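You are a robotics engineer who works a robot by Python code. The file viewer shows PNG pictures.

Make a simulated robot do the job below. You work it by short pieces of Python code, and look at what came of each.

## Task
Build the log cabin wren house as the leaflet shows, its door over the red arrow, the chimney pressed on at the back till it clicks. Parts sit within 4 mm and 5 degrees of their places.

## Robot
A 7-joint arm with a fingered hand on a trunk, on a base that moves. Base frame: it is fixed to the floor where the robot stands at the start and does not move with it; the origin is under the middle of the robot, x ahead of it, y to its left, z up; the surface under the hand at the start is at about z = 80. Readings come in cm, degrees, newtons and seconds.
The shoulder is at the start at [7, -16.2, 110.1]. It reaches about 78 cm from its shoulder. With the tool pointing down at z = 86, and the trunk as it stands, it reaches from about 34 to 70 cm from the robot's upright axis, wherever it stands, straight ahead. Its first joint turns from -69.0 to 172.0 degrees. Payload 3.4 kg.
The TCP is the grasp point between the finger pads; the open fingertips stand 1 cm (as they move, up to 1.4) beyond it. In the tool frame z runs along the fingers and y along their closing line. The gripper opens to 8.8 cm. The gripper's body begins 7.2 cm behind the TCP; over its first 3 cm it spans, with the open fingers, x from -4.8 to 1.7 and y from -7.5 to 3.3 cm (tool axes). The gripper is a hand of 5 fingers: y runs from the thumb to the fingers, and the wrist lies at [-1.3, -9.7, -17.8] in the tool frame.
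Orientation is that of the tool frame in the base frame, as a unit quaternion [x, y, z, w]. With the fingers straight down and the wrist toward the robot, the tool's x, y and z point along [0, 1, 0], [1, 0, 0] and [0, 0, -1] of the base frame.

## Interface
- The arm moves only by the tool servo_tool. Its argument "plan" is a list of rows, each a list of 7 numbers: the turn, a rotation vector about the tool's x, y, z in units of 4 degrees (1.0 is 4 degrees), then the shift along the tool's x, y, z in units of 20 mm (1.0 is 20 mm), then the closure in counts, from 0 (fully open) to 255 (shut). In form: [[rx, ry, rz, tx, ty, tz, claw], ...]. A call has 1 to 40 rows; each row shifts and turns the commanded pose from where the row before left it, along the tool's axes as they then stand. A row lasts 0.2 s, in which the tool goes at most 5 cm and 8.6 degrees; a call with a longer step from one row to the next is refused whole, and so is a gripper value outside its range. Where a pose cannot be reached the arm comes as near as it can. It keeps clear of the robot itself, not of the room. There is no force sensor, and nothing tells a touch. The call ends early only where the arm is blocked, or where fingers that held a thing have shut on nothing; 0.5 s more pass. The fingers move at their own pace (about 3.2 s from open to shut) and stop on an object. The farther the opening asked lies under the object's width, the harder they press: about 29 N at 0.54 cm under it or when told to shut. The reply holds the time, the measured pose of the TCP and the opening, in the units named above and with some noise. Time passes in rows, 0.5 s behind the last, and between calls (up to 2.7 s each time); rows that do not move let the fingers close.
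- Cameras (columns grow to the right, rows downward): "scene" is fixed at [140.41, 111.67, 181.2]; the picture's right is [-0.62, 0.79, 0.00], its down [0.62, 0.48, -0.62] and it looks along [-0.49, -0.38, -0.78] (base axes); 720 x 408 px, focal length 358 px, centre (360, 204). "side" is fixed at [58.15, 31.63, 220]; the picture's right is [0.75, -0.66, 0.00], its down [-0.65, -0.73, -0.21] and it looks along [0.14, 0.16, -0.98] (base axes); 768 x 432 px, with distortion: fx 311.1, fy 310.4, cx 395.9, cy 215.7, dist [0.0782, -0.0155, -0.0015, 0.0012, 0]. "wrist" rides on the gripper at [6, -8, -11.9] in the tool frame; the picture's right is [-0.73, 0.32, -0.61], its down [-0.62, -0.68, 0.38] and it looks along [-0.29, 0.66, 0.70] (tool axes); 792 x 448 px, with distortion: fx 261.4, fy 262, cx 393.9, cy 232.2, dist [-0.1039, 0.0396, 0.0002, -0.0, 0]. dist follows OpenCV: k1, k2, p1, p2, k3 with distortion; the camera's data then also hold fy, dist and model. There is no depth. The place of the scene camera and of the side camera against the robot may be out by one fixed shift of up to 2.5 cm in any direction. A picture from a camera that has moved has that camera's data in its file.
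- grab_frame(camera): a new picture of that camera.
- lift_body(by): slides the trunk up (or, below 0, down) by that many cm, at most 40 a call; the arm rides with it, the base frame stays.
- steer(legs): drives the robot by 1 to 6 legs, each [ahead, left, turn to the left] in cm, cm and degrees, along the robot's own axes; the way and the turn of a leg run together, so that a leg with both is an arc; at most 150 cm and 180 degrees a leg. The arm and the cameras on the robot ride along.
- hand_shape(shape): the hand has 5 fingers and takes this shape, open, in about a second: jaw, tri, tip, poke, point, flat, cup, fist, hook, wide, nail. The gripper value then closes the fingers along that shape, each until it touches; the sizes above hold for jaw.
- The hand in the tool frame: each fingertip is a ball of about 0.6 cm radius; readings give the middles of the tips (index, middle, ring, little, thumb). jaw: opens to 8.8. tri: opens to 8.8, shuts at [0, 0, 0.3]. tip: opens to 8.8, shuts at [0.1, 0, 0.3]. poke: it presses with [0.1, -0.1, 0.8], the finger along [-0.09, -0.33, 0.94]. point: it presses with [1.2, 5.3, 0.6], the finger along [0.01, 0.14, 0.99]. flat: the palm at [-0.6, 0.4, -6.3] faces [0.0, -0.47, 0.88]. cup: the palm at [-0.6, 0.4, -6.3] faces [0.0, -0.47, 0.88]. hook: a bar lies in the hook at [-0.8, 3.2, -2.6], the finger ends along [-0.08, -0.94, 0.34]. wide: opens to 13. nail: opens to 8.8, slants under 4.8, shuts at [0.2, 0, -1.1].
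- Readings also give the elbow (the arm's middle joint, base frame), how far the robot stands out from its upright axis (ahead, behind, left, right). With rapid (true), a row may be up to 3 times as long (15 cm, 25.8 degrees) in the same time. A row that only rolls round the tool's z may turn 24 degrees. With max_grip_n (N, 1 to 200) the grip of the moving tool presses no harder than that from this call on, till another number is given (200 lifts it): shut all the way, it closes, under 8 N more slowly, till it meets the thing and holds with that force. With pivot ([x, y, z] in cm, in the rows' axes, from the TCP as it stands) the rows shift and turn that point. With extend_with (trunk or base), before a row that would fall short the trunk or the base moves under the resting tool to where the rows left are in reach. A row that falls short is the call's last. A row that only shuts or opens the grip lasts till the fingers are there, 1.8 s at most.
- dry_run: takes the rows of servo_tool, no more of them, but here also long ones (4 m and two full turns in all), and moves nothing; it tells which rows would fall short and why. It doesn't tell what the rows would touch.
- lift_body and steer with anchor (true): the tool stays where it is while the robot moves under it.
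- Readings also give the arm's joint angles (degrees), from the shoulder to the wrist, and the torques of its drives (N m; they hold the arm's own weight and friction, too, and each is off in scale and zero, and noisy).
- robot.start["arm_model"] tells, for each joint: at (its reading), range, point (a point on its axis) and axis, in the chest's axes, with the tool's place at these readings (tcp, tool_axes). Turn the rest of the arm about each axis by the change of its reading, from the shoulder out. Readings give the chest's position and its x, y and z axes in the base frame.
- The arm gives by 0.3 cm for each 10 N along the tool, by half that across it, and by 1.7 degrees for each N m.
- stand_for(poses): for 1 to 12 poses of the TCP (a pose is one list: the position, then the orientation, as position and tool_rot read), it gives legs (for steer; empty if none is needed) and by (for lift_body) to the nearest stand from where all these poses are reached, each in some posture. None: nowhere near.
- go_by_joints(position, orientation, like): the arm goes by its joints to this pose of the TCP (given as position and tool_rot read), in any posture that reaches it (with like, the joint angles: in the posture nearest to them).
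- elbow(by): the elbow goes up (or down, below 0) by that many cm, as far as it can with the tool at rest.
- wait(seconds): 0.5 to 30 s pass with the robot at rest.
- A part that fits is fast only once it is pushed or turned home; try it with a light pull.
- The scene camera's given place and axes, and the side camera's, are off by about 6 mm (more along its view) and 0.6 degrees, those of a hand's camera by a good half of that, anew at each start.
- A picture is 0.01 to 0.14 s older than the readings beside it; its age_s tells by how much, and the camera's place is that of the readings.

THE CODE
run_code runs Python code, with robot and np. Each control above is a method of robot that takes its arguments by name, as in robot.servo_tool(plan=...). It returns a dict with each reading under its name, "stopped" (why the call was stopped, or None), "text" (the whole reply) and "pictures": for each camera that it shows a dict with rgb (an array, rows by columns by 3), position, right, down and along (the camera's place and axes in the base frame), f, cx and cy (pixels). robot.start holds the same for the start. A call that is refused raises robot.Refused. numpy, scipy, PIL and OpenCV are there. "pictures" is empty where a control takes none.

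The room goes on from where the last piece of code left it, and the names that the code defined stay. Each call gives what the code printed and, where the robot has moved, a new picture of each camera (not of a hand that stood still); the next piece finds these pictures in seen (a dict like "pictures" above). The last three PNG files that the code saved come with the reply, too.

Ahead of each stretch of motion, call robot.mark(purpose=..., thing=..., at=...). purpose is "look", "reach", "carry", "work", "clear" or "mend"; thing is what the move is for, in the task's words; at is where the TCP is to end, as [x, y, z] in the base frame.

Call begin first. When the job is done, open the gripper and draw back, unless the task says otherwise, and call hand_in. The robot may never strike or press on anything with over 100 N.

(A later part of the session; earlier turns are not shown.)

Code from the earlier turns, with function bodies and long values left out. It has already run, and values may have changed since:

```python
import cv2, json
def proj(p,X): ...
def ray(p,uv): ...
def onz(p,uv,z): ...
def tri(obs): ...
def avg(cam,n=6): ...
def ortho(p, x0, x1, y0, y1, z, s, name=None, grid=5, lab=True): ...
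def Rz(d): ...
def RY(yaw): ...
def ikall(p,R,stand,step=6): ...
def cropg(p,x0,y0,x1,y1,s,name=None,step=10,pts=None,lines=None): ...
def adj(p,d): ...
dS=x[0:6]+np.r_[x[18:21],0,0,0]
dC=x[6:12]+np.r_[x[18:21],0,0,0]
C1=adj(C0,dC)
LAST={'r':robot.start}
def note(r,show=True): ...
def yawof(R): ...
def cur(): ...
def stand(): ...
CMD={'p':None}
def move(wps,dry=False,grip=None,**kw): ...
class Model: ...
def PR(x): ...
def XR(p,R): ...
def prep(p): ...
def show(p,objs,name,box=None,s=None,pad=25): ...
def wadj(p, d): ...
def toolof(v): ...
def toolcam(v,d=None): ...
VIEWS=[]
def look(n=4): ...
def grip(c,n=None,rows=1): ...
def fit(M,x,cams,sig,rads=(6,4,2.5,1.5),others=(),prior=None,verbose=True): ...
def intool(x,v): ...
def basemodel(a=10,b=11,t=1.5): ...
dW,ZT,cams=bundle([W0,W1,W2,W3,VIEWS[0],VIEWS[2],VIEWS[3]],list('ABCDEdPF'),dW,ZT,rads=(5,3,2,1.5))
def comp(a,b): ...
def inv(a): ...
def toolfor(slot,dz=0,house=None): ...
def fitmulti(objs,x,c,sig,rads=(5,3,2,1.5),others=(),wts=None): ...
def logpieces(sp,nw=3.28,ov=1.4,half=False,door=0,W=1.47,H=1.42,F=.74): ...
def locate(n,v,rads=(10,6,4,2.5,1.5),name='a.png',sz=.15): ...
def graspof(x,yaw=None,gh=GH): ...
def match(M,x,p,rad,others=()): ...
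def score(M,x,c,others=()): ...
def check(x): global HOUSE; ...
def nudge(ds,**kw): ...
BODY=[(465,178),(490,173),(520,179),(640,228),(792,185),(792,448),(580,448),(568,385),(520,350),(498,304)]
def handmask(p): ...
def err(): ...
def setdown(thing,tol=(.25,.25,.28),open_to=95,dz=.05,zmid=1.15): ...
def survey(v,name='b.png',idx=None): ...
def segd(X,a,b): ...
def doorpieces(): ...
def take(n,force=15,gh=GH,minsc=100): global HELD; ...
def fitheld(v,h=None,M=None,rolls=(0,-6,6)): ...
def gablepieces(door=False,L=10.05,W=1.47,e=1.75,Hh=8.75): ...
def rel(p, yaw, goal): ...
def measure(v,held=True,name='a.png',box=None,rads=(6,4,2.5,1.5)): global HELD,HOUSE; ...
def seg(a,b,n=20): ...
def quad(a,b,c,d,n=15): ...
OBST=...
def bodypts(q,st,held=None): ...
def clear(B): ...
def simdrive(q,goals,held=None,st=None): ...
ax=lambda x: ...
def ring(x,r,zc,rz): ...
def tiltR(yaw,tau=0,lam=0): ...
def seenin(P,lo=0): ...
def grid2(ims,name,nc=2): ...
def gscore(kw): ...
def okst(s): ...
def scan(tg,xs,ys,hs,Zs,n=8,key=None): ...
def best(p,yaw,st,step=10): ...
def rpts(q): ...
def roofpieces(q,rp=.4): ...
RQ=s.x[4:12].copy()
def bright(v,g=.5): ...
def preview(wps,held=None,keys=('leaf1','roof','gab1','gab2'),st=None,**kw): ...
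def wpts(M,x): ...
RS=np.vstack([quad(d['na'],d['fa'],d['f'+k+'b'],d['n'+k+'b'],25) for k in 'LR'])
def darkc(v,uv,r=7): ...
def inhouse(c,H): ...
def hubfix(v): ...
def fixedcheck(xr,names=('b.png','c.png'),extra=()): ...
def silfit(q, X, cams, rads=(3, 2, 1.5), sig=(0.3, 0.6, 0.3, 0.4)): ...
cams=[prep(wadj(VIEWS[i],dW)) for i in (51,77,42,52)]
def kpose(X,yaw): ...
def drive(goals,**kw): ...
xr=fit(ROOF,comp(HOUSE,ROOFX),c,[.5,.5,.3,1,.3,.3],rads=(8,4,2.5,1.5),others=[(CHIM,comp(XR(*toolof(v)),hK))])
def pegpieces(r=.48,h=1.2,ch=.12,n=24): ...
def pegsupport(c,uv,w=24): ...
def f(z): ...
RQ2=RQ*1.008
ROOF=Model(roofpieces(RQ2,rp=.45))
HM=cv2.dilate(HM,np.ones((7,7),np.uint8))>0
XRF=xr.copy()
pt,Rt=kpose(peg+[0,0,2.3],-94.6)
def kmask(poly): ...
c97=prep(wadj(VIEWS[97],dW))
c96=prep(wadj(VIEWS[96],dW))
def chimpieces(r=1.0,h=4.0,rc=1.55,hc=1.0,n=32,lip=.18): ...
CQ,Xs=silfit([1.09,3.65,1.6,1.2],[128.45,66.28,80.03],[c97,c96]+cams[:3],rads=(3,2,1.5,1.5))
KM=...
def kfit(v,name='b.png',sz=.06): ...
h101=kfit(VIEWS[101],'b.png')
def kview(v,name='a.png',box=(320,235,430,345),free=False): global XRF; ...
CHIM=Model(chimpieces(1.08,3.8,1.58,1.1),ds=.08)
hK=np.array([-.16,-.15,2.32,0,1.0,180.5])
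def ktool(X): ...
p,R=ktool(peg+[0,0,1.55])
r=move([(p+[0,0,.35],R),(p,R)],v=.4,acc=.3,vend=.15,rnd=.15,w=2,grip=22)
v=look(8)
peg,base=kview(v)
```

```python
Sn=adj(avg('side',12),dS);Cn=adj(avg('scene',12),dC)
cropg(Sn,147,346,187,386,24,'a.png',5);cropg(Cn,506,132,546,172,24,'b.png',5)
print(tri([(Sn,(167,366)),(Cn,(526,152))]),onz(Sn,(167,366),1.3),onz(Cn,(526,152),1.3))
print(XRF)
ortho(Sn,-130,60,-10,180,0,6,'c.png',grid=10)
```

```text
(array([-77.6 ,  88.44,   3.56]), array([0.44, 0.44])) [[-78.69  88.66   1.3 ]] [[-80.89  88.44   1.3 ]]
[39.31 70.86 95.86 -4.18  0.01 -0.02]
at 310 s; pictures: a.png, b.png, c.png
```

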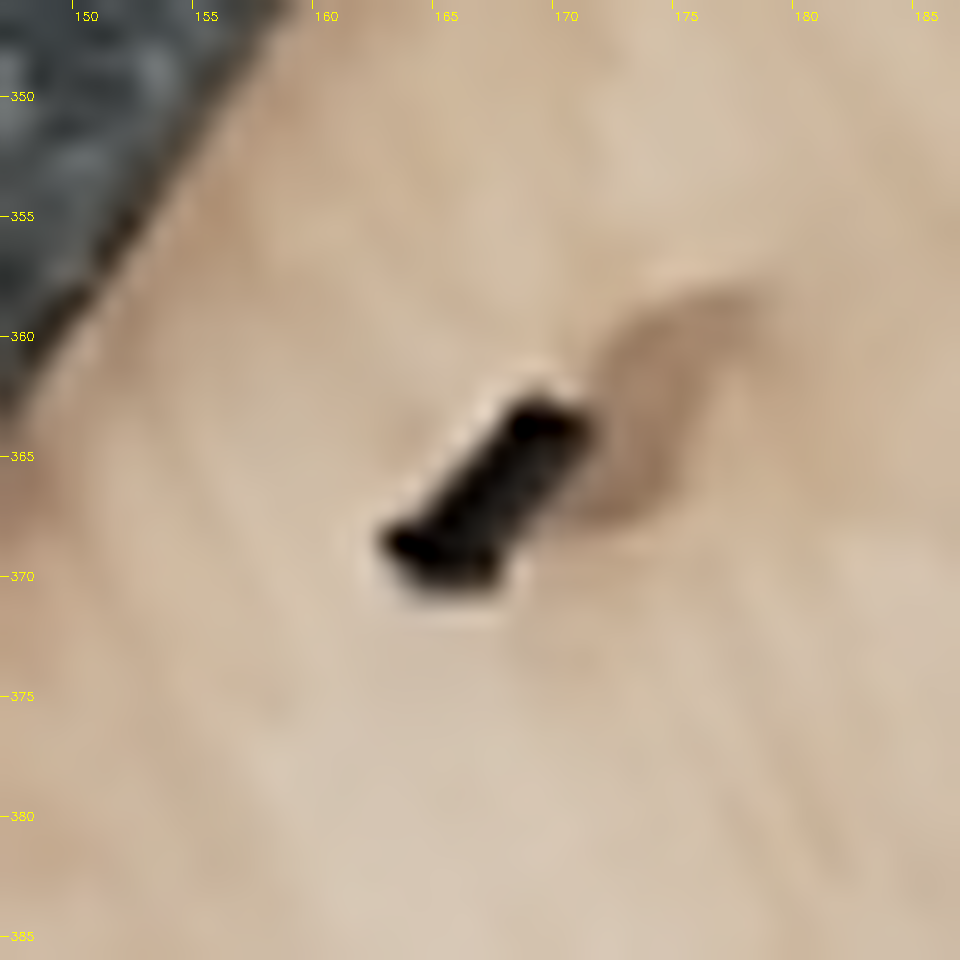

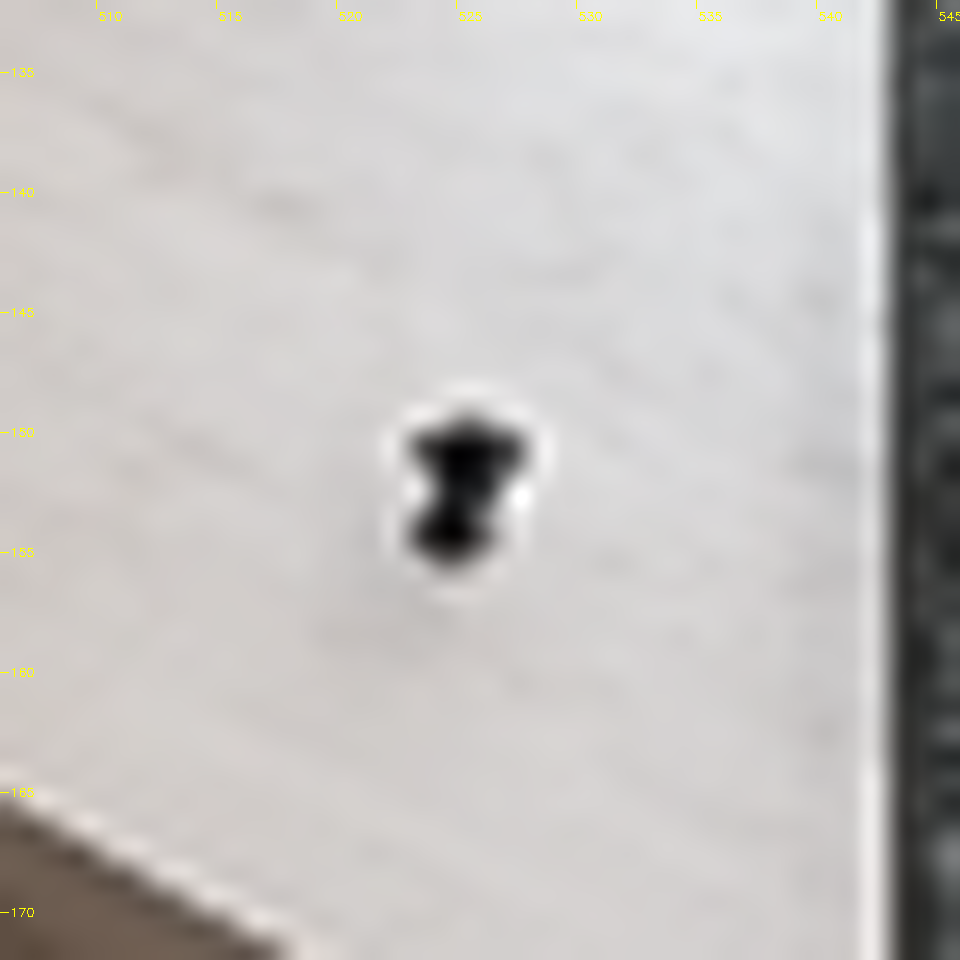

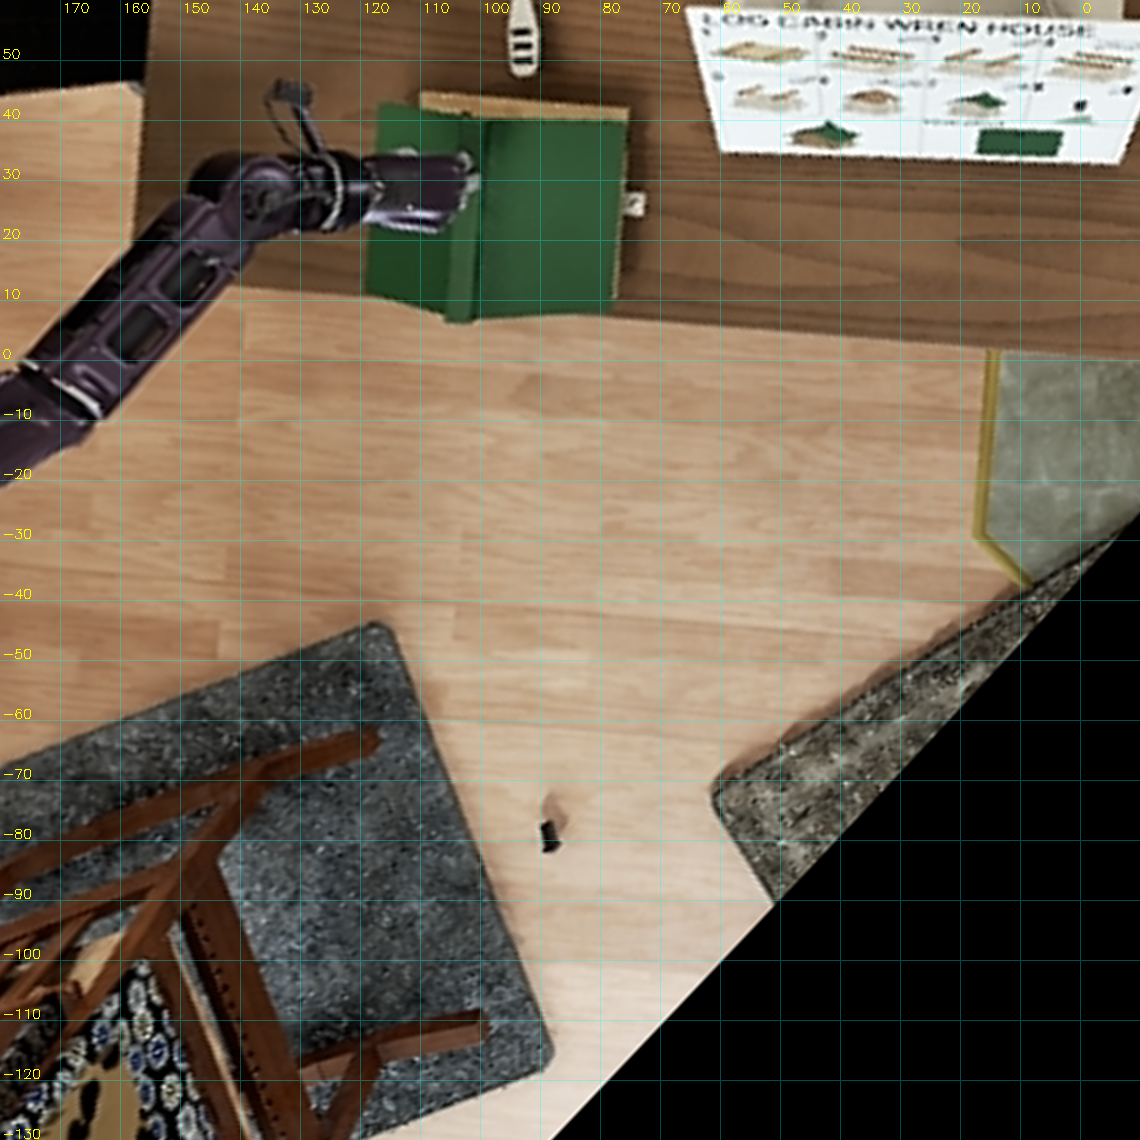

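```python
cropg(bright(Sn,.6),0,225,215,432,6,'a.png',10);cropg(bright(C1,.6),535,0,720,235,6,'b.png',10)
for i in (77,87,80,78,61,64,101):
    c=wadj(VIEWS[i],dW);print(i,proj(c,[[-79,88,1],[-75,130,50]]))
```

```text
77 [[519.27 483.95]
 [803.11 966.43]]
87 [[-4628.   -1773.88]
 [-2817.22 -2866.57]]
80 [[-10000. -10000.]
 [-10000. -10000.]]
78 [[ 547.82  499.02]
 [1167.42 1448.49]]
61 [[ 179.41  -14.79]
 [ 264.67 -168.97]]
64 [[ 169.48    8.92]
 [ 257.76 -118.98]]
101 [[ 449.29  493.33]
 [ 792.15 1495.91]]
at 310 s; pictures: a.png, b.png
```

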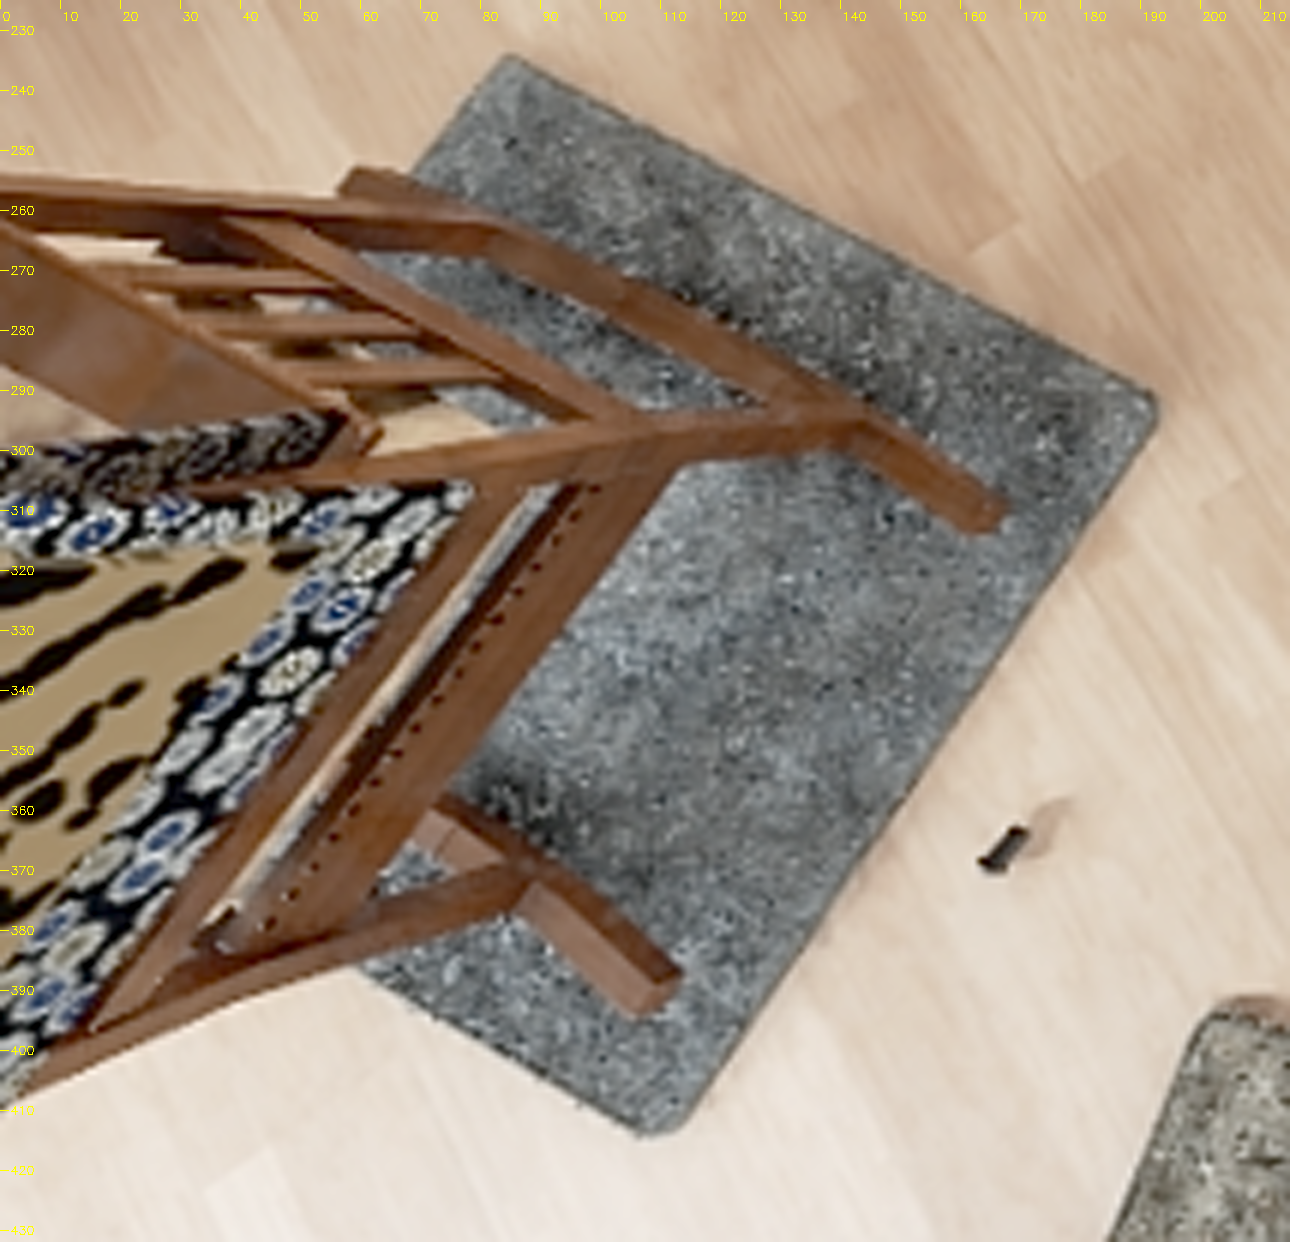

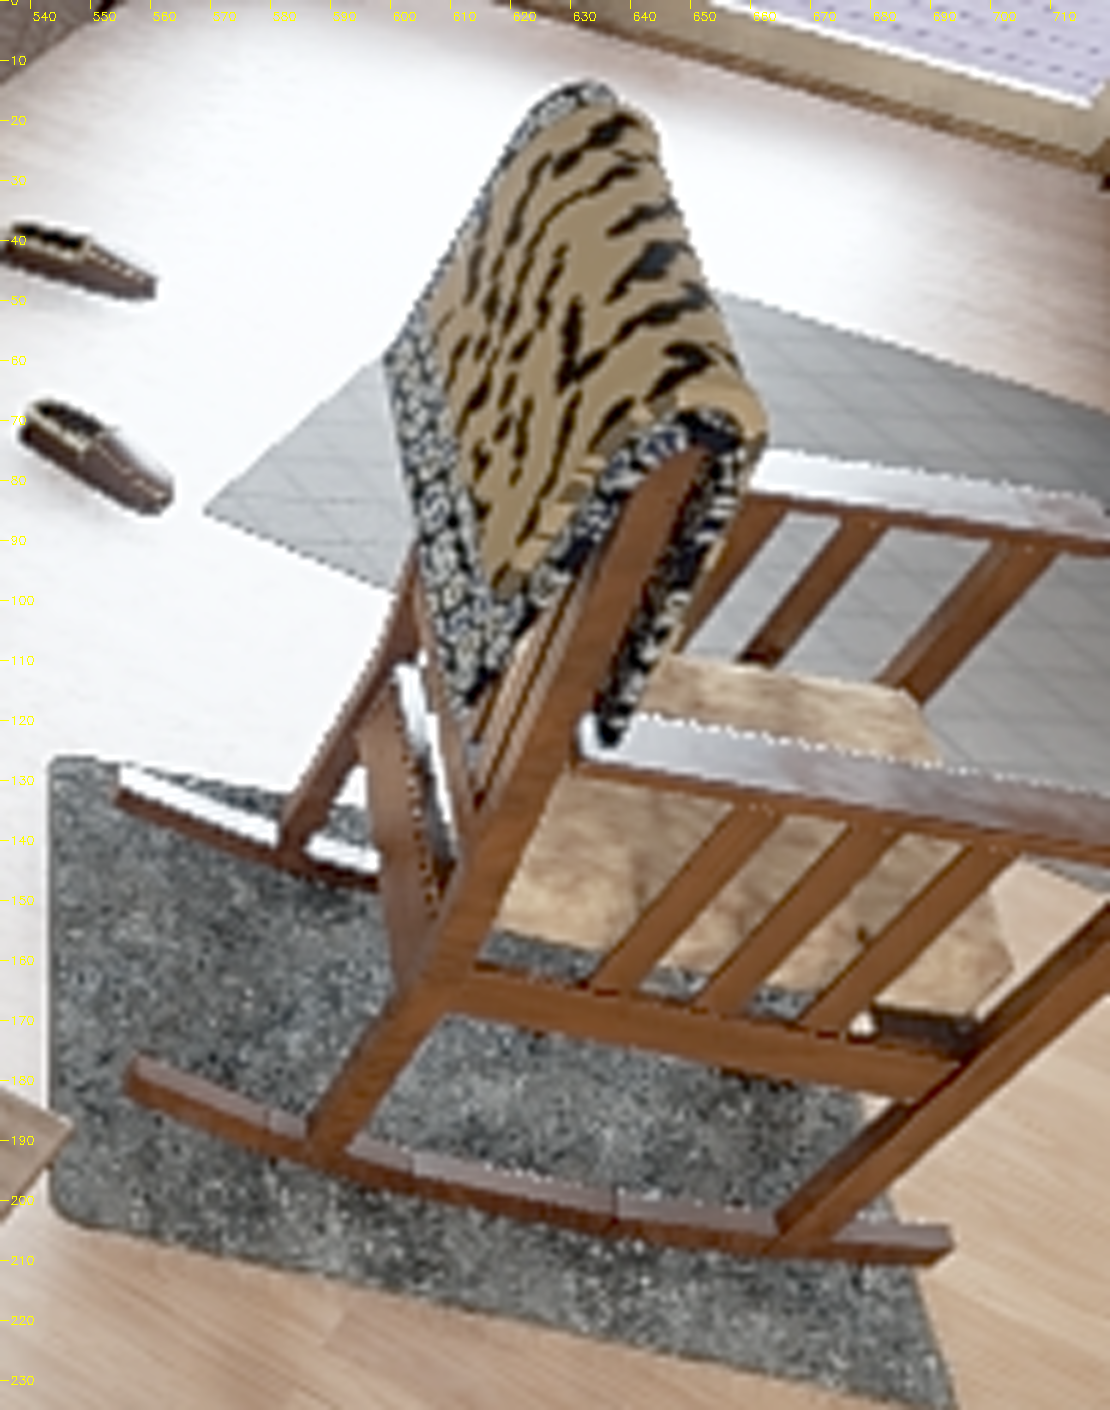

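```python
T_=[tri([(Sn,a),(C1,b)]) for a,b in (((163,312),(557,177)),((108,392),(554.5,129)),((141,296),(589,190)),((86,372),(583,141)),((105,298),(606,163)),((75,306),(613,119)),((58,256),(692,204)))]
for t in T_: print(t)
T_=[t[0] for t in T_]
side_n=(T_[1]-T_[0]);side_n[2]=0;wid=side_n.copy();side_n/=np.linalg.norm(side_n)
o=np.array(C1['position']);d=ray(C1,(653,68))[0];top=o+d*((T_[2]-o)@side_n)/(d@side_n);print('top',top)
OBST['chair']=(np.vstack([seg(T_[0],T_[2]),seg(T_[1],T_[3]),seg(T_[2],T_[6]),seg(T_[2],T_[4]),seg(T_[3],T_[4]+wid),quad(T_[4],T_[4]+wid,top+wid,top),quad(T_[4],np.r_[T_[6][:2],35],np.r_[T_[6][:2],65],np.r_[T_[4][:2],65])]),4.)
ends=onz(Sn,[(170.6,363.1),(164.3,370.7)],1.3);print(ends,np.degrees(np.arctan2(*(ends[1]-ends[0])[1::-1])))
KA=191.;pf=np.array([-78.3,88.6,1.6])
def lean(yaw,lam): # lam>0: the hand leans toward its own +x
    R=tiltR(yaw,0,lam)
    return R if (R@[0,0,-1])@(RY(yaw)@[1,0,0])*lam>=0 else tiltR(yaw,0,-lam)
def sols(p,R,st,step=15): return [a for a in ikall(p,R,st,step) if a[2][1]<115 and 60<=a[1]<=125]
for nm,R_ in (('case2 35',lean(KA+90,-35)),('case2 20',lean(KA+90,-20)),('case2 0',lean(KA+90,0)),('case1 40',lean(KA-90,40)),('case1 20',lean(KA-90,20))):
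    o=[]
    for th in range(-130,31,20):
        for dd in (38,44,52,60):
            X,Y=pf[:2]+dd*np.array([np.cos(np.radians(th)),np.sin(np.radians(th))])
            if np.linalg.norm(OBST['chair'][0][:,:2]-[X,Y],axis=1).min()<33: continue
            for dh in (-20,0,25,50,75):
                for Z in (56,66):
                    st=(round(X),round(Y),(th+180+dh+180)%360-180,Z);ss=[a for a in sols(pf,R_,st) if a[2][5]<-8]
                    if ss: a=max(ss,key=lambda a:a[0]);o.append((round(a[0]),st,dd,int(a[1]),a[2].round()))
    o.sort(key=lambda a:-a[0]);print(nm)
    for a in o[:6]: print('  ',a,round(clear(bodypts(a[4],a[1]))['chair'],1))
```

```text
(array([-58.  , 114.15,  11.56]), array([0.24, 0.24]))
(array([-102.88,   96.35,   11.94]), array([0.29, 0.29]))
(array([-65.99, 134.09,   5.8 ]), array([0.5, 0.5]))
(array([-111.55,  116.55,    5.63]), array([0.38, 0.38]))
(array([-65.18, 133.  ,  30.55]), array([0.47, 0.47]))
(array([-55.64, 121.75,  62.64]), array([0.18, 0.18]))
(array([-85.54, 185.05,  11.83]), array([0.57, 0.57]))
top [-61.95 123.9   89.15]
[[-76.26  88.63   1.3 ]
 [-81.24  87.44   1.3 ]] -166.54640434878857
case2 35
   (18, (-41, 82, -140, 56), 38, 120, array([ 21.,  53., -72.,  53., 138., -63., -92.])) 3.7
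   (13, (-107, 55, 125, 66), 44, 120, array([  17.,   27.,  -74.,   15.,   69.,  -68., -149.])) 3.4
   (12, (-41, 82, -115, 56), 38, 120, array([-29.,  50., -11.,  52., 130., -69., -97.])) 3.8
   (10, (-41, 82, -165, 56), 38, 120, array([  48.,   24., -110.,   31.,  148.,  -71.,  -95.])) 3.7
   (9, (-103, 59, 125, 66), 38, 120, array([  14.,   35.,  -79.,   42.,   68.,  -72., -128.])) 4.3
   (9, (-91, 53, 145, 66), 38, 120, array([  16.,   31.,  -75.,   25.,   85.,  -72., -134.])) 4.2
case2 20
   (33, (-41, 82, -140, 56), 38, 120, array([  9.,  61., -62.,  73., 131., -44., -93.])) 8.3
   (30, (-41, 82, -165, 56), 38, 105, array([ 43.,  39., -93.,  61., 125., -51., -86.])) 8.2
   (28, (-45, 70, -160, 56), 38, 120, array([  25.,   58.,  -79.,   68.,  127.,  -53., -100.])) 8.5
   (25, (-35, 81, -140, 56), 44, 120, array([  21.,   57.,  -71.,   54.,  139.,  -55., -101.])) 8.5
   (23, (-45, 70, 175, 56), 38, 120, array([  55.,   29., -116.,   51.,  139.,  -58., -104.])) 8.1
   (22, (-45, 70, -135, 56), 38, 120, array([ -36.,   54.,   -7.,   69.,  120.,  -59., -106.])) 7.8
case2 0
   (53, (-41, 82, -165, 56), 38, 105, array([ 37.,  49., -90.,  81., 108., -28., -83.])) 5.4
   (47, (-41, 82, -140, 56), 38, 120, array([-13.,  63., -42.,  89., 117., -22., -95.])) 5.7
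   (44, (-45, 70, -160, 56), 38, 120, array([   4.,   64.,  -59.,   83.,  120.,  -34., -109.])) 11.1
   (42, (-35, 81, -140, 56), 44, 105, array([-10.,  58., -30.,  76., 114., -39., -98.])) 10.5
   (41, (-41, 82, -140, 66), 38, 105, array([  -5.,   42.,  -39.,   54.,  123.,  -35., -119.])) 12.8
   (41, (-35, 81, -165, 56), 44, 105, array([ 43.,  44., -91.,  65., 123., -37., -98.])) 10.0
case1 40
   (49, (-117, 43, 100, 56), 60, 60, array([ -8.,  32.,  -6.,  73., -25., -32.,  24.])) 15.3
   (48, (-117, 43, 75, 56), 60, 60, array([ 23.,  26., -50.,  59., -24., -33.,  31.])) 15.3
   (47, (-112, 49, 100, 66), 52, 75, array([ -2.,  27., -30.,  49., -60., -33.,  74.])) 15.5
   (43, (-107, 55, 100, 66), 44, 60, array([-14.,  20., -20.,  62., -66., -37.,  66.])) 15.4
   (43, (-112, 49, 125, 66), 52, 105, array([-23.,  28.,  -9.,  50., -64., -34.,  90.])) 15.7
   (41, (-112, 49, 100, 56), 52, 60, array([-19.,  28.,  -7.,  87., -33., -40.,  30.])) 15.3
case1 20
   (60, (-117, 43, 100, 56), 60, 105, array([  4.,  57., -45.,  71.,  -4., -21.,  57.])) 17.3
   (55, (-117, 43, 75, 56), 60, 75, array([ 31.,  33., -60.,  57.,  19., -23.,  15.])) 17.3
   (52, (-107, 55, 100, 66), 44, 90, array([-14.,  34., -31.,  69., -43., -26.,  73.])) 17.1
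   (51, (-107, 55, 75, 66), 44, 75, array([ 14.,  28., -66.,  60., -32., -26.,  65.])) 17.1
   (51, (-112, 49, 100, 66), 52, 75, array([ -6.,  31., -18.,  53., -28., -11.,  49.])) 18.0
   (50, (-103, 59, 75, 66), 38, 60, array([  3.,  27., -56.,  69., -37., -31.,  58.])) 17.8
at 310 s; pictures: none, as the robot has not moved
```

```python
OBST['roof']=(np.vstack([wpts(ROOF,XRF)[::4],(RS[::2]+[0,0,.95])@PR(XRF)[1].T+XRF[:3]]),.1)
pp=np.array([44.8,70.45,100.4]);o=[]
for yw in range(-180,180,30):
    R_=lean(yw,60);oo=[]
    for st3 in [(-5,80,0),(-10,95,0),(-5,100,-20),(0,70,0),(-10,70,10),(0,55,20),(5,85,0),(-15,85,0)]:
        for Z in (110,120,130,140):
            st=st3+(Z,);ss=[a for a in sols(pp,R_,st) if a[2][5]<-8 and a[1]>=75]
            if ss: a=max(ss,key=lambda a:a[0]);oo.append((round(a[0]),yw,st,int(a[1]),a[2].round()))
    oo.sort(key=lambda a:-a[0])
    for a in oo[:3]:
        B=bodypts(a[4],a[2]);c=clear(B[:2]+B[3:4]);print(a,{k:round(c[k],1) for k in ('roof','leaf1')})
```

```text
(13, -180, (0, 55, 20, 120), 90, array([  77.,   41.,  -89.,   86.,  149.,  -64., -159.])) {'roof': np.float64(9.8), 'leaf1': np.float64(3.7)}
(10, -180, (0, 55, 20, 110), 90, array([  90.,   43.,  -90.,   90.,  154.,  -67., -150.])) {'roof': np.float64(9.8), 'leaf1': np.float64(3.2)}
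(10, -180, (0, 55, 20, 130), 75, array([  55.,   35.,  -70.,   75.,  131.,  -71., -162.])) {'roof': np.float64(10.2), 'leaf1': np.float64(3.8)}
(0, 0, (-15, 85, 0, 140), 120, array([  69.,   -2., -129.,   45.,   35.,  -81.,   61.])) {'roof': np.float64(8.9), 'leaf1': np.float64(37.4)}
(23, 30, (-5, 100, -20, 140), 75, array([ 43.,  31., -83.,  90., -23., -58.,  25.])) {'roof': np.float64(3.9), 'leaf1': np.float64(34.2)}
(16, 30, (-10, 95, 0, 140), 75, array([ 34.,  40., -69.,  93., -23., -65.,  27.])) {'roof': np.float64(4.8), 'leaf1': np.float64(34.8)}
(13, 30, (-5, 100, -20, 110), 120, array([ 119.,   33., -125.,  121.,   29.,  -68.,   40.])) {'roof': np.float64(4.1), 'leaf1': np.float64(34.3)}
(55, 60, (-5, 100, -20, 140), 75, array([ 35.,  40., -68.,  89., -13., -16.,  -3.])) {'roof': np.float64(1.2), 'leaf1': np.float64(29.3)}
(51, 60, (-10, 95, 0, 140), 75, array([ 18.,  48., -48.,  93., -21., -23.,   5.])) {'roof': np.float64(1.0), 'leaf1': np.float64(29.0)}
(46, 60, (-15, 85, 0, 140), 75, array([ 39.,  36., -72.,  85., -23., -35.,  16.])) {'roof': np.float64(1.1), 'leaf1': np.float64(29.4)}
(51, 90, (-15, 85, 0, 130), 75, array([ 42.,  49., -59.,  93.,  72., -18., -84.])) {'roof': np.float64(6.5), 'leaf1': np.float64(22.6)}
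(49, 90, (-10, 70, 10, 140), 75, array([ 33.,  41., -70.,  95., -20., -22.,   3.])) {'roof': np.float64(6.6), 'leaf1': np.float64(22.4)}
(48, 90, (-10, 95, 0, 130), 75, array([  20.,   58.,  -33.,   96.,  103.,  -26., -119.])) {'roof': np.float64(6.3), 'leaf1': np.float64(22.7)}
(47, 120, (-10, 70, 10, 130), 75, array([  40.,   50.,  -58.,   97.,  105.,  -27., -122.])) {'roof': np.float64(9.7), 'leaf1': np.float64(14.7)}
(42, 120, (0, 55, 20, 140), 75, array([ 33.,  40., -77., 102.,  -8., -14., -16.])) {'roof': np.float64(9.3), 'leaf1': np.float64(15.4)}
(36, 120, (-5, 80, 0, 130), 75, array([  34.,   53.,  -53.,  100.,  115.,  -37., -136.])) {'roof': np.float64(9.2), 'leaf1': np.float64(15.0)}
(40, 150, (0, 55, 20, 130), 75, array([  44.,   46.,  -66.,  102.,  112.,  -34., -132.])) {'roof': np.float64(10.4), 'leaf1': np.float64(7.1)}
(32, 150, (0, 55, 20, 120), 75, array([  56.,   50.,  -65.,  112.,  108.,  -38., -113.])) {'roof': np.float64(10.3), 'leaf1': np.float64(7.1)}
(28, 150, (0, 55, 20, 110), 75, array([  72.,   51.,  -66.,  116.,  112.,  -42., -100.])) {'roof': np.float64(10.1), 'leaf1': np.float64(7.7)}
at 310 s; pictures: none, as the robot has not moved
```

```python
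b0=np.array([-56,121.5,60]);OBST['blanket']=(quad(b0,b0+wid,b0+wid+[0,0,33],b0+[0,0,33]),1.)
OBST['table']=(np.vstack([seg([19,0,79],[29,113,79],60),seg([29,113,79],[145,104,79],40),seg([36,105,0],[36,105,79],30)]),2.)
KA=193.;RF=lean(KA+90,-22);o=[]
for X,Y in [(-40,82),(-41,78),(-43,74),(-45,70),(-48,66),(-38,78)]:
    for H in (-150,-160,-170,180):
        st=(X,Y,H,54);ss=[a for a in ikall(pf,RF,st,10) if a[1] in (100,120) and a[2][5]<-8 and a[2][1]<115]
        s2=[a for a in ikall(pf+[0,0,13],RF,st,10) if a[1] in (100,120) and a[2][5]<-8 and a[2][1]<115]
        if len(ss)<2 or len(s2)<2: continue
        cs=[clear(bodypts(a[2],st)) for a in ss]+[clear(bodypts(a[2],st[:3]+(Z,))) for a in s2 for Z in (54,70,85,100,125)]
        o.append((st,[round(a[0]) for a in ss+s2],round(min(min(c['chair'],c['blanket']) for c in cs),1),ss[0][2].round(),ss[0][3].round()))
for a in o: print(a)
```

```text
((-40, 82, -150, 54), [24, 28, 22, 32], np.float64(-5.9), array([ 21.,  54., -61.,  70., 115., -57., -82.]), array([-73., 108.,  35.]))
((-40, 82, -160, 54), [24, 24, 23, 25], np.float64(-5.6), array([ 38.,  45., -81.,  65., 118., -57., -82.]), array([-73., 108.,  35.]))
((-40, 82, -170, 54), [22, 19, 22, 22], np.float64(-5.2), array([ 48.,  33., -94.,  56., 123., -59., -85.]), array([-72., 107.,  35.]))
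((-40, 82, 180, 54), [17, 15, 20, 20], np.float64(-4.6), array([  53.,   18., -102.,   44.,  127.,  -64.,  -89.]), array([-71., 105.,  35.]))
((-41, 78, -150, 54), [20, 31, 18, 32], np.float64(-4.2), array([ 11.,  56., -49.,  71., 112., -61., -85.]), array([-72., 107.,  35.]))
((-41, 78, -160, 54), [21, 28, 19, 28], np.float64(-4.6), array([ 32.,  49., -73.,  67., 115., -60., -85.]), array([-72., 107.,  35.]))
((-41, 78, -170, 54), [20, 23, 19, 23], np.float64(-4.4), array([ 44.,  38., -89.,  60., 119., -61., -87.]), array([-72., 106.,  35.]))
((-41, 78, 180, 54), [16, 19, 17, 22], np.float64(-3.5), array([ 51.,  24., -99.,  49., 123., -65., -90.]), array([-70., 104.,  35.]))
((-43, 74, -150, 54), [17, 28, 13, 28], np.float64(-2.7), array([ -2.,  56., -35.,  73., 108., -64., -88.]), array([-71., 105.,  35.]))
((-43, 74, -160, 54), [18, 28, 15, 29], np.float64(-3.2), array([ 22.,  53., -62.,  70., 111., -63., -87.]), array([-71., 106.,  35.]))
((-43, 74, -170, 54), [18, 27, 16, 25], np.float64(-3.1), array([ 39.,  44., -82.,  64., 115., -63., -88.]), array([-71., 105.,  35.]))
((-43, 74, 180, 54), [16, 24, 15, 22], np.float64(-2.4), array([ 48.,  32., -94.,  56., 119., -65., -91.]), array([-70., 104.,  35.]))
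((-45, 70, -150, 54), [12, 24, 9, 18], np.float64(-0.4), array([-13.,  55., -21.,  74., 105., -69., -92.]), array([-70., 103.,  35.]))
((-45, 70, -160, 54), [14, 26, 11, 25], np.float64(-1.4), array([ 11.,  56., -49.,  71., 108., -67., -91.]), array([-70., 104.,  35.]))
((-45, 70, -170, 54), [15, 25, 12, 26], np.float64(-1.5), array([ 31.,  49., -73.,  67., 111., -66., -91.]), array([-70., 104.,  35.]))
((-45, 70, 180, 54), [14, 23, 12, 23], np.float64(-0.9), array([ 44.,  38., -89.,  60., 115., -67., -92.]), array([-70., 103.,  35.]))
((-48, 66, -160, 54), [11, 23, 6, 21], np.float64(0.7), array([ -4.,  56., -33.,  73., 103., -70., -94.]), array([-70., 102.,  35.]))
((-48, 66, -170, 54), [12, 23, 8, 23], np.float64(0.1), array([ 20.,  54., -60.,  70., 106., -69., -93.]), array([-70., 102.,  35.]))
((-48, 66, 180, 54), [12, 22, 9, 23], np.float64(0.3), array([ 38.,  45., -81.,  65., 110., -69., -94.]), array([-70., 102.,  35.]))
((-38, 78, -150, 54), [17, 26, 15, 28], np.float64(-2.6), array([ 19.,  54., -55.,  62., 116., -64., -89.]), array([-71., 105.,  35.]))
((-38, 78, -160, 54), [17, 24, 16, 27], np.float64(-2.9), array([ 37.,  45., -76.,  56., 119., -64., -90.]), array([-71., 105.,  35.]))
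((-38, 78, -170, 54), [14, 20, 15, 23], np.float64(-2.4), array([ 47.,  33., -90.,  47., 123., -67., -92.]), array([-70., 103.,  35.]))
((-38, 78, 180, 54), [9, 13, 13, 20], np.float64(-1.1), array([ 52.,  16., -99.,  30., 127., -72., -98.]), array([-69., 100.,  35.]))
at 310 s; pictures: none, as the robot has not moved
```

```python
def rel(p,yaw,goal):
    bx,by,bh=LAST['r']['robot x, y, heading'];d=bh-goal[2];return Rz(d)@(np.array(p,float)-[goal[0],goal[1],0])+[bx,by,0],yaw+d
SFl=(-41,78,-155);SI=(-22,72,-155);Z=stand()[3]
ph,yh=rel(pf+[0,0,13+Z-54],KA+90-360,SFl);Rh=lean(yh,-22);print(ph,yh)
G=[(24,142,-105),(-12,112,-135),SI]
for a in ikall(ph,Rh,stand(),10):
    if a[1] in (90,110,130) and a[2][5]<-8 and a[2][1]<115:
        print(round(a[0]),a[1],a[2].round());simdrive(a[2],G)
        print('  down',[round(min(c['chair'],c['blanket']),1) for c in [clear(bodypts(a[2],SI+(z,))) for z in (54,70,85,100,125)]]);simdrive(a[2],[SFl],None,SI+(54,))
p0_=CMD['p'][0];wps=[(p0_+[0,0,3.5],None),(p0_+[0,6,5],-72),(ph,Rh)]
preview(wps,keys=('roof','leaf1'),v=3.5,w=8);move(wps,dry=True,v=3.5,w=8)
```

```text
[ 43.06  92.42 104.43] -3.5999999999999943
12 90 [ 17.  65. -43.  98. 107. -69. -61.]
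{'roof': 14.7, 'house': 15.2, 'gab1': 15.3, 'gab2': 14.5, 'chair': 17.1, 'blanket': 13.9, 'table': 21.6, 'leg': -3.4} extent [-22.  72.] [ 60. 142.]
  down [np.float64(18.2), np.float64(9.5), np.float64(9.1), np.float64(9.1), np.float64(17.5)]
{'chair': 5.7, 'blanket': 12.0} extent [-41.  72.] [-23.  78.]
27 110 [ 51.  71. -90.  98. 122. -54. -69.]
{'roof': 14.7, 'house': 15.2, 'gab1': 15.3, 'gab2': 14.5, 'chair': 17.1, 'blanket': 13.9, 'table': 21.6, 'leg': -3.4} extent [-22.  72.] [ 60. 142.]
  down [np.float64(13.7), np.float64(8.2), np.float64(8.3), np.float64(8.3), np.float64(20.5)]
{'chair': 4.0, 'blanket': 7.3} extent [-41.  72.] [-23.  78.]
11 130 [  86.   65. -136.   98.  144.  -42.  -84.]
{'roof': 14.7, 'house': 15.3, 'gab1': 15.4, 'gab2': 14.5, 'chair': 17.1, 'blanket': 13.9, 'table': 21.6, 'leg': -3.4} extent [-22.  72.] [ 60. 142.]
  down [np.float64(11.9), np.float64(9.5), np.float64(9.5), np.float64(10.0), np.float64(21.3)]
{'chair': 4.6, 'blanket': 3.1} extent [-41.  72.] [-23.  78.]
[ 45.  70. 103.] -95 m 33 110 [  71.   51. -111.   93.   26.  -48.   92.] [3.9, 18.7]
[ 45.  71. 106.] -91 m 33 110 [  76.   55. -113.  100.   28.  -48.   89.] [5.8, 20.2]
[ 45.  75. 107.] -76 m 36 100 [ 58.  65. -90. 108.  32. -44.  63.] [6.5, 23.8]
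[ 45.  79. 107.] -60 m 34 90 [ 29.  67. -55. 110.  52. -42.  25.] [7.0, 26.9]
[ 44.  83. 106.] -45 m 37 90 [ 20.  68. -45. 107.  76. -42.  -8.] [8.2, 29.5]
[ 44.  86. 105.] -30 m 41 110 [ 57.  74. -94. 103. 109. -33. -39.] [10.6, 32.7]
[ 43.  90. 105.] -15 m 36 110 [ 53.  73. -91. 100. 120. -45. -59.] [13.1, 36.3]
[ 43.  92. 105.] -5 m 31 120 [  72.   70. -116.   98.  132.  -46.  -74.] [14.2, 38.2]
[ 43.  92. 104.] -4 m 31 120 [  71.   69. -116.   98.  132.  -47.  -75.] [14.4, 38.5]
16 every row is in reach
fingertips at the last pose, as now bent (base frame): [[43.3, 93.1, 104.6], [43.2, 91.8, 104.0], [42.3, 88.6, 108.5], [42.1, 87.5, 108.6], [42.6, 92.5, 104.4]]
at 310 s; pictures: scene, wrist, side
```

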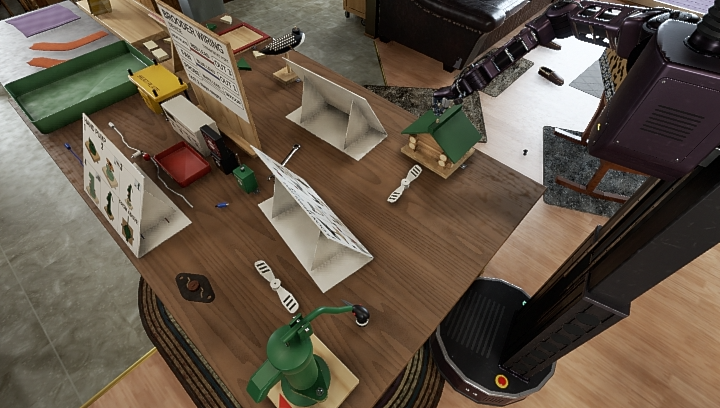

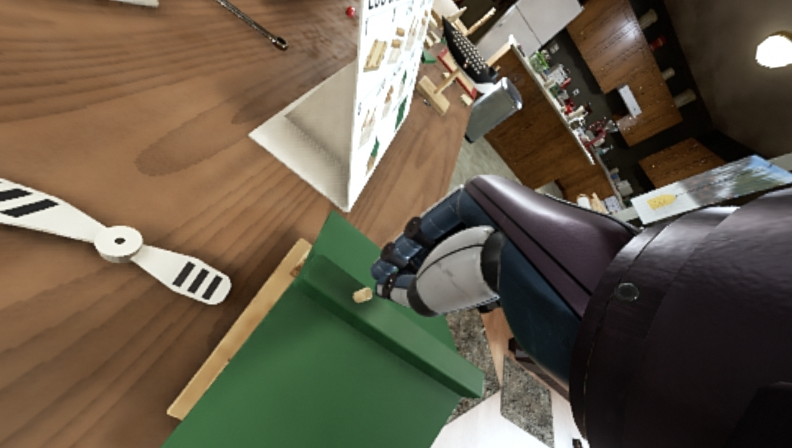

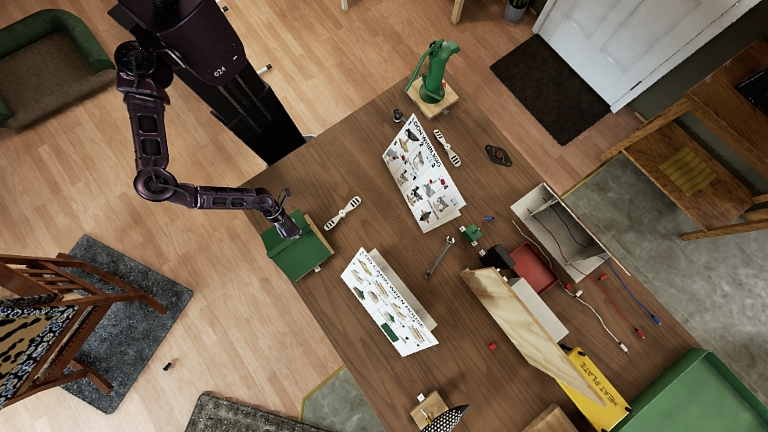

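```python
G=[(42,147,-92),(2,135,-118),SI]
q=best(ph,Rh,stand())[2];bx,by,bh=LAST['r']['robot x, y, heading'];simdrive(q,G,None,(bx,by,bh,Z))
robot.mark(purpose='mend',thing='chimney',at=pf.tolist())
r=move(wps,v=3.5,w=8,claw=95,acc=.7)
print(r['fingertips'])
```

```text
{'roof': 14.5, 'house': 15.0, 'gab1': 16.7, 'gab2': 14.1, 'chair': 24.1, 'blanket': 19.6, 'table': 21.6, 'leg': 2.5} extent [-22.  72.] [ 63. 147.]
t 313.5 stop None pos [42.94, 92.37, 104.54] yaw -3.75 ztilt [ 1.57 21.51] w 5.18 
   q [74.6, 69.7, -119.9, 98.2, 133.1, -47.2, -75.5] tq [8.3, 1.58, 5.8, 1.0, 0.38, -0.21, -0.06] 
   elbow [23.15, 99.63, 138.83] base [63.87, 125.14, -81.6] chest [62.36, 126.24, 143.66]
[[0.77, 3.15, 0.36], [-0.74, 3.25, 0.3], [-2.06, -0.51, -4.66], [-3.09, -0.71, -5.2], [-0.08, -3.36, 0.18]]
at 314 s; pictures: scene, wrist, side
```

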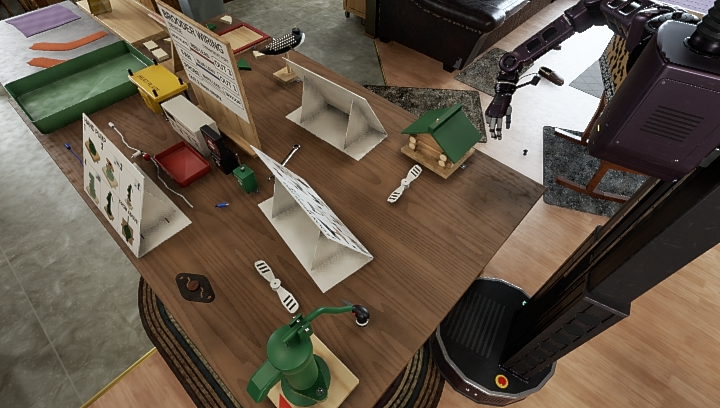

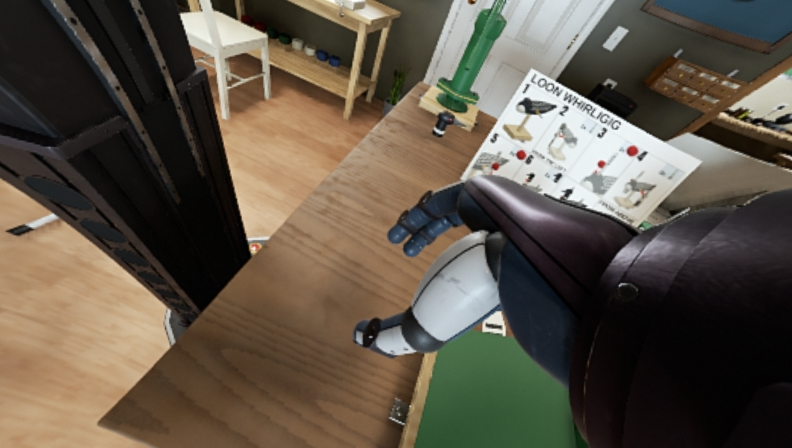

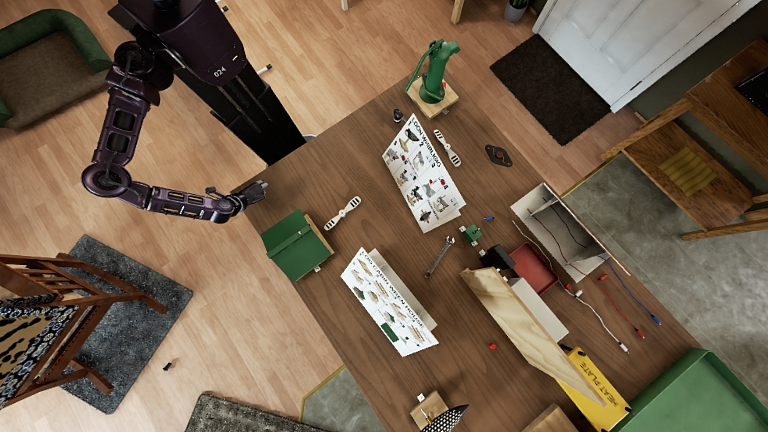

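```python
r=drive(G)
q=np.array(r['joint angles']);st=stand()
print([round(min(c['chair'],c['blanket']),1) for c in [clear(bodypts(q,st[:3]+(z,))) for z in (54,62,70,85,100,112,125)]],r['trunk travel left (down, up)'])
```

```text
legs [[-23.1, -20.6, -10.4], [22.1, -35.8, -26.0], [61.8, 29.7, -37.0]]
t 321.1 stop None pos [-59.81, 82.56, 104.37] yaw -77.60 ztilt [21.09  4.67] w 5.18 
   q [74.0, 71.9, -119.8, 98.5, 133.7, -47.7, -78.0] tq [8.25, 3.03, 5.44, 1.36, 0.29, -0.22, -0.09] 
   elbow [-57.32, 104.72, 138.76] base [-21.94, 71.76, -155.2] chest [-22.52, 71.68, 143.5]
[np.float64(11.4), np.float64(8.2), np.float64(8.0), np.float64(8.0), np.float64(8.2), np.float64(13.8), np.float64(20.0)] [-92.2, 1.8]
at 321 s; pictures: scene, wrist, side
```

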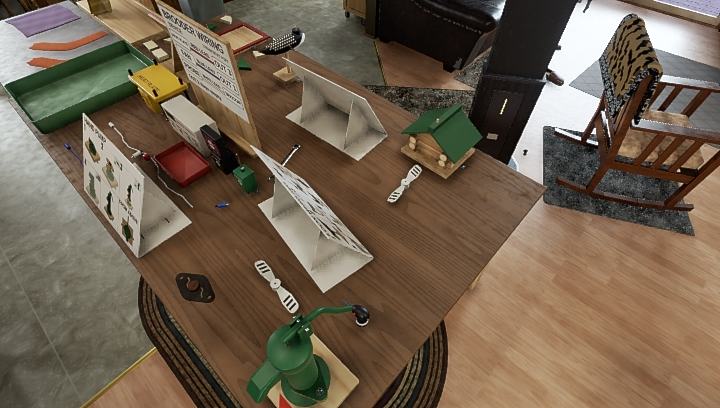

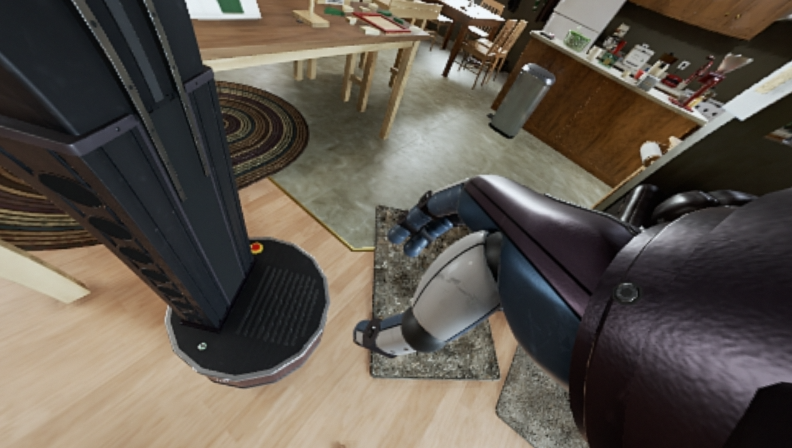

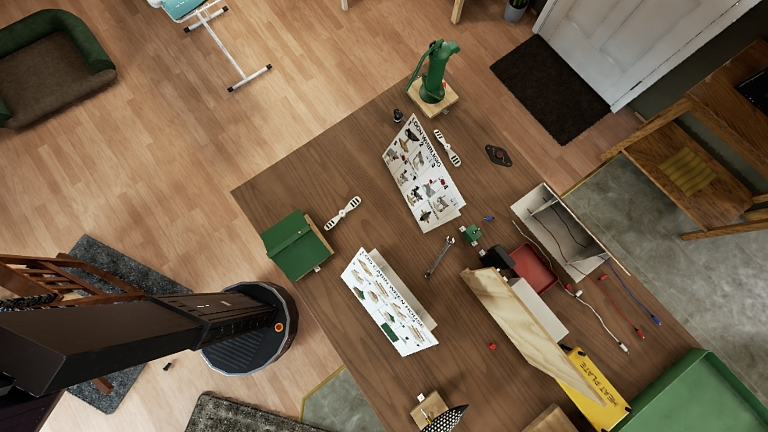

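```python
for by in (-40,-40,-9):
    r=note(robot.lift_body(by=by))
    if r['stopped']: break
CMD['p']=None
bx,by,bh=r['robot x, y, heading'];simdrive(np.array(r['joint angles']),[SFl],None,(bx,by,bh,stand()[3]))
v=look();print(proj(wadj(v,dW),pf))
```

```text
t 327.0 stop None pos [-59.6, 82.64, 64.4] yaw -77.62 ztilt [21.1   4.55] w 5.18 
   q [73.6, 71.9, -119.3, 98.4, 133.6, -47.8, -77.9] tq [7.33, 1.85, 5.35, 0.93, 0.43, -0.18, -0.09] 
   elbow [-57.08, 104.81, 98.59] base [-21.9, 71.8, -155.2] chest [-22.11, 71.94, 103.6]
t 333.3 stop None pos [-59.6, 82.59, 24.55] yaw -77.60 ztilt [21.09  4.67] w 5.18 
   q [74.8, 72.0, -120.4, 98.7, 133.8, -47.8, -77.9] tq [7.8, 1.74, 5.54, 0.95, 0.42, -0.15, -0.14] 
   elbow [-57.31, 104.85, 58.87] base [-21.9, 71.8, -155.2] chest [-22.13, 71.83, 63.34]
t 335.0 stop None pos [-59.58, 82.71, 15.47] yaw -77.62 ztilt [21.1   4.55] w 5.18 
   q [73.4, 71.9, -119.1, 98.2, 133.6, -48.0, -78.0] tq [7.44, 1.97, 5.96, 0.65, 0.43, -0.14, -0.12] 
   elbow [-57.32, 104.85, 49.95] base [-21.9, 71.8, -155.2] chest [-22.15, 71.81, 54.62]
{'chair': 3.2, 'blanket': 3.5} extent [-41.  72.] [-23.  78.]
view 103 tool [-59.55  82.64  15.31] yaw -77.61 tilt [21.05  4.55]
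[[495.26 550.96]]
at 335 s; pictures: scene, wrist, side
```

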